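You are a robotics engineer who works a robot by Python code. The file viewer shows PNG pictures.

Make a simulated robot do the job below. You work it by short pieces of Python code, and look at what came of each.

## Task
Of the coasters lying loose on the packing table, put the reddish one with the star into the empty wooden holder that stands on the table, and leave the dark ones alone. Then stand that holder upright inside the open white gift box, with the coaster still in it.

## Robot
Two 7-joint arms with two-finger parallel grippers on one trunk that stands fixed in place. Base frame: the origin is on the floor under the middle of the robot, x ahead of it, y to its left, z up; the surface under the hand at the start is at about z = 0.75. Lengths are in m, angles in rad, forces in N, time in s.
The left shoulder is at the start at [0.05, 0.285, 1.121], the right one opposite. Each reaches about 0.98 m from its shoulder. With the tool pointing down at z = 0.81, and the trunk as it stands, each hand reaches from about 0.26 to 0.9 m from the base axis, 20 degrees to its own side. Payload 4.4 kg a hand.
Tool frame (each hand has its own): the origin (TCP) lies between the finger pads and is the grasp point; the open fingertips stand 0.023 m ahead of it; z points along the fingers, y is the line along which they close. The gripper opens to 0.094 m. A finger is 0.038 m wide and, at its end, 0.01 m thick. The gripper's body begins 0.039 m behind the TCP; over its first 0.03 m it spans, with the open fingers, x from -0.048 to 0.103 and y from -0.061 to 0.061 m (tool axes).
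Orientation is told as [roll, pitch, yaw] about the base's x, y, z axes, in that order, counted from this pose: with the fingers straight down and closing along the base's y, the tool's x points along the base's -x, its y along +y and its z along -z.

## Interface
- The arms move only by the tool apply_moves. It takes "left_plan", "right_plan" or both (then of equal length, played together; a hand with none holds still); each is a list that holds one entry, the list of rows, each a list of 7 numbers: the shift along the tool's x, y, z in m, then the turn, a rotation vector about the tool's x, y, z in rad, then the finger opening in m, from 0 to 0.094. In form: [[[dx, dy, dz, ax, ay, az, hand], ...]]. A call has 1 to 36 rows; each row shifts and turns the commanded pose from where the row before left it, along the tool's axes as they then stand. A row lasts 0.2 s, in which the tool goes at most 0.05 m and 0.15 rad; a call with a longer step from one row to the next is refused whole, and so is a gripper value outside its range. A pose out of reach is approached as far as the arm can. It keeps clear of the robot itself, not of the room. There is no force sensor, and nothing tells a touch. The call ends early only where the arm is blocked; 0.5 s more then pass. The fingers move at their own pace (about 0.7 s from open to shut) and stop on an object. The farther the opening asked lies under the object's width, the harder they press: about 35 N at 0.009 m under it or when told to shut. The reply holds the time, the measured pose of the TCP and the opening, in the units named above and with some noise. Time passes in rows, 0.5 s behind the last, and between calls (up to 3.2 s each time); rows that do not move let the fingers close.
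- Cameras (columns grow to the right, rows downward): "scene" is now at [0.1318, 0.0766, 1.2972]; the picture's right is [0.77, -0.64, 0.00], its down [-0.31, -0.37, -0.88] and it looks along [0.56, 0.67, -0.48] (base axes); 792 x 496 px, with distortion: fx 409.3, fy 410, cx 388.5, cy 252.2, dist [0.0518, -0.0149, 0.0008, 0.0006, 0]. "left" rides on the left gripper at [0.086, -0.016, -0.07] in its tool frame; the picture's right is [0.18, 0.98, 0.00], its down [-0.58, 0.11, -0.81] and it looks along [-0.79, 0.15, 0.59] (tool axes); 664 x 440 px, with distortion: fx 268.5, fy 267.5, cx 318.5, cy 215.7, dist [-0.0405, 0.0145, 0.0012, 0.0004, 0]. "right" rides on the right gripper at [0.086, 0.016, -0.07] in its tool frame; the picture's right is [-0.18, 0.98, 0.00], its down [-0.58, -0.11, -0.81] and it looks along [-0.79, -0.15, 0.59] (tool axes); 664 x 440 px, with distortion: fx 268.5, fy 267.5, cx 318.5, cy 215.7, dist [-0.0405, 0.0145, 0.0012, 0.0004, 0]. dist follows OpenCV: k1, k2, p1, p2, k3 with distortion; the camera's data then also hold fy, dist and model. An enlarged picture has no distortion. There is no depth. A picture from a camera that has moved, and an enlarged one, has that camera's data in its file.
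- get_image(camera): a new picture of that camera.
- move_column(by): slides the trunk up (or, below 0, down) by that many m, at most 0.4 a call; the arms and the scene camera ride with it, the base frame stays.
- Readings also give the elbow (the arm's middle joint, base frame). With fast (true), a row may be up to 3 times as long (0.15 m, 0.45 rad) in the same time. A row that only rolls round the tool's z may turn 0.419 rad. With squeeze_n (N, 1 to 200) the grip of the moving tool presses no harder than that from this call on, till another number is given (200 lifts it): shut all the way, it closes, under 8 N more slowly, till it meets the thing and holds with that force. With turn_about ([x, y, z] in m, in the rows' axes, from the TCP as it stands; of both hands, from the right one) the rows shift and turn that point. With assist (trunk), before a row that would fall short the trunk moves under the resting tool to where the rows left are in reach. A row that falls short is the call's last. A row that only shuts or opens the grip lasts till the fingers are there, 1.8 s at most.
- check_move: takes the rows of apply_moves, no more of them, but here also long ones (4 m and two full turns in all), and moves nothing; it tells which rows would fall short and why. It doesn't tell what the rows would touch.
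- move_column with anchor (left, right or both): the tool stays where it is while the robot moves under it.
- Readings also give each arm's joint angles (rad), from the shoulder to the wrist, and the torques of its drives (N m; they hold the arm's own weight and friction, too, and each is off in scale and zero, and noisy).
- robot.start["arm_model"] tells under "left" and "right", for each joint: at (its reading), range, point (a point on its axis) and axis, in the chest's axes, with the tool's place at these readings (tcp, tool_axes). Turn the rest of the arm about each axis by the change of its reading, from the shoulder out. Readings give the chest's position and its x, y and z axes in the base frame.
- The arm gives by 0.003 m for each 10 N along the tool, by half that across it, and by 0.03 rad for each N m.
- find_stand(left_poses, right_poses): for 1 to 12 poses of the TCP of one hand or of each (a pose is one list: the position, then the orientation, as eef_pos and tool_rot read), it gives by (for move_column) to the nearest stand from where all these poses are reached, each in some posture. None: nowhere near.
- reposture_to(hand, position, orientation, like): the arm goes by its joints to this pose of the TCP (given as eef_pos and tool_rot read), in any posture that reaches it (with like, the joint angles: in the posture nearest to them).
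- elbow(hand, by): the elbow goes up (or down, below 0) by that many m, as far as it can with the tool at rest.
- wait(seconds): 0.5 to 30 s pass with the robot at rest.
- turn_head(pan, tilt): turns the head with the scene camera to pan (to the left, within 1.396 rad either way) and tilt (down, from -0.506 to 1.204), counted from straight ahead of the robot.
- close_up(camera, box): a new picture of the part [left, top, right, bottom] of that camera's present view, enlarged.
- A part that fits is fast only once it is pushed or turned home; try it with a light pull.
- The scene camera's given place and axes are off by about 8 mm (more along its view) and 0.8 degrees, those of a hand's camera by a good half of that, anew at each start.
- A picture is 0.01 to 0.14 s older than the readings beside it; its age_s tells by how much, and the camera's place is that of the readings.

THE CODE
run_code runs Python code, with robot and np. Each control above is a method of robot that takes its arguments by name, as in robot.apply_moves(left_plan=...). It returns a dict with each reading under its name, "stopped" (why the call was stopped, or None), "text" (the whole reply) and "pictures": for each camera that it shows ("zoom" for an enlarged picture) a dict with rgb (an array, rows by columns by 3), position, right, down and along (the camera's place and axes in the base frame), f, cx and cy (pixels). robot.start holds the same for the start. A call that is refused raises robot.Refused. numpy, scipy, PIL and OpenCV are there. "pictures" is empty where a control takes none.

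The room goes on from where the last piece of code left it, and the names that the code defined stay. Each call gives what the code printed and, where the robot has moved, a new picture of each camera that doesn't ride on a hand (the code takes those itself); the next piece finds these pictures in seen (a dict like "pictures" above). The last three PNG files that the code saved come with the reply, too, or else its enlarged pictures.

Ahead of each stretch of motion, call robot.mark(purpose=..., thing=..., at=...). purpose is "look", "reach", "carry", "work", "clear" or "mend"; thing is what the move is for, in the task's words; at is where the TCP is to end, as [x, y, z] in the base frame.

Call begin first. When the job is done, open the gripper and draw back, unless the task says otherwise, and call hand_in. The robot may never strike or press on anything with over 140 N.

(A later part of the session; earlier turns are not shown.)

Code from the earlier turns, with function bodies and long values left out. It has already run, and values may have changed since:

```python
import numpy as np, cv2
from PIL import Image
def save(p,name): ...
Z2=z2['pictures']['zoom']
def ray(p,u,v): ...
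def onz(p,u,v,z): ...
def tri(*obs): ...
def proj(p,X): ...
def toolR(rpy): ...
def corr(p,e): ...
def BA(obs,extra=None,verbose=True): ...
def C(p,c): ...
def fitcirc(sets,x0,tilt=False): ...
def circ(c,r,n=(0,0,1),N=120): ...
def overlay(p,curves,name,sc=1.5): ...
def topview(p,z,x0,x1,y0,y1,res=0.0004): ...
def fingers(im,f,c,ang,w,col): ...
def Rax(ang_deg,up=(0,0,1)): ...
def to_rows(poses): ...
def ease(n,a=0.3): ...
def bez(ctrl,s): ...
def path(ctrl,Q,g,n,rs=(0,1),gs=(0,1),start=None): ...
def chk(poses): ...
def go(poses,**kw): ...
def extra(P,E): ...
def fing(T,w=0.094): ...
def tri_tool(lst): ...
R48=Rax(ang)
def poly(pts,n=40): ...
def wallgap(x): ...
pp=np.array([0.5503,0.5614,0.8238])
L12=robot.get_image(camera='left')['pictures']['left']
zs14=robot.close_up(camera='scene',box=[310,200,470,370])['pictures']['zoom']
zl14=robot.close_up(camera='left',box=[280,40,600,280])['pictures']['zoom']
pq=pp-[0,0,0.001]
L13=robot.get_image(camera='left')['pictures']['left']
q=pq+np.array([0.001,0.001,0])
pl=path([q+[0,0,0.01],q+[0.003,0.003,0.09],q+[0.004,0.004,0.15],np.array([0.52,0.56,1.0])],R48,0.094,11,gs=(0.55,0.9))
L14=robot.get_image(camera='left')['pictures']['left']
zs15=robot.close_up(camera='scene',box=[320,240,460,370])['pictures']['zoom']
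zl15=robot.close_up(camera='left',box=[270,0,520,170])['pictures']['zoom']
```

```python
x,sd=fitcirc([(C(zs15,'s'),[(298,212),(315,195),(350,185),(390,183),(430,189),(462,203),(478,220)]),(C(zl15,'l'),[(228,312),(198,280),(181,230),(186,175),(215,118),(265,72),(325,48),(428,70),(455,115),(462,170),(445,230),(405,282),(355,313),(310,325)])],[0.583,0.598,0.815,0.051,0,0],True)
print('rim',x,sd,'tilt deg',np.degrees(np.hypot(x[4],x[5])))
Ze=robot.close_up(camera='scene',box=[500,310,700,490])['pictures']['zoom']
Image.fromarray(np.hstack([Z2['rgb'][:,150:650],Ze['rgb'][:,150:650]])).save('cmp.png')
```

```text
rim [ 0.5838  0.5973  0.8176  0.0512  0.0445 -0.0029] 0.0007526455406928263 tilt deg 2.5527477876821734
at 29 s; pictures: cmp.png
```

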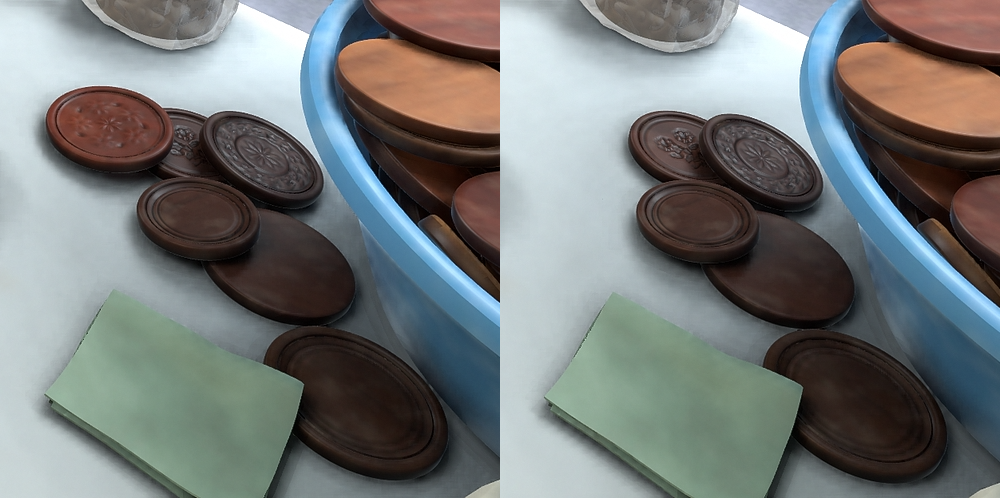

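Request:
hand_in()

```text
Handed in.
```

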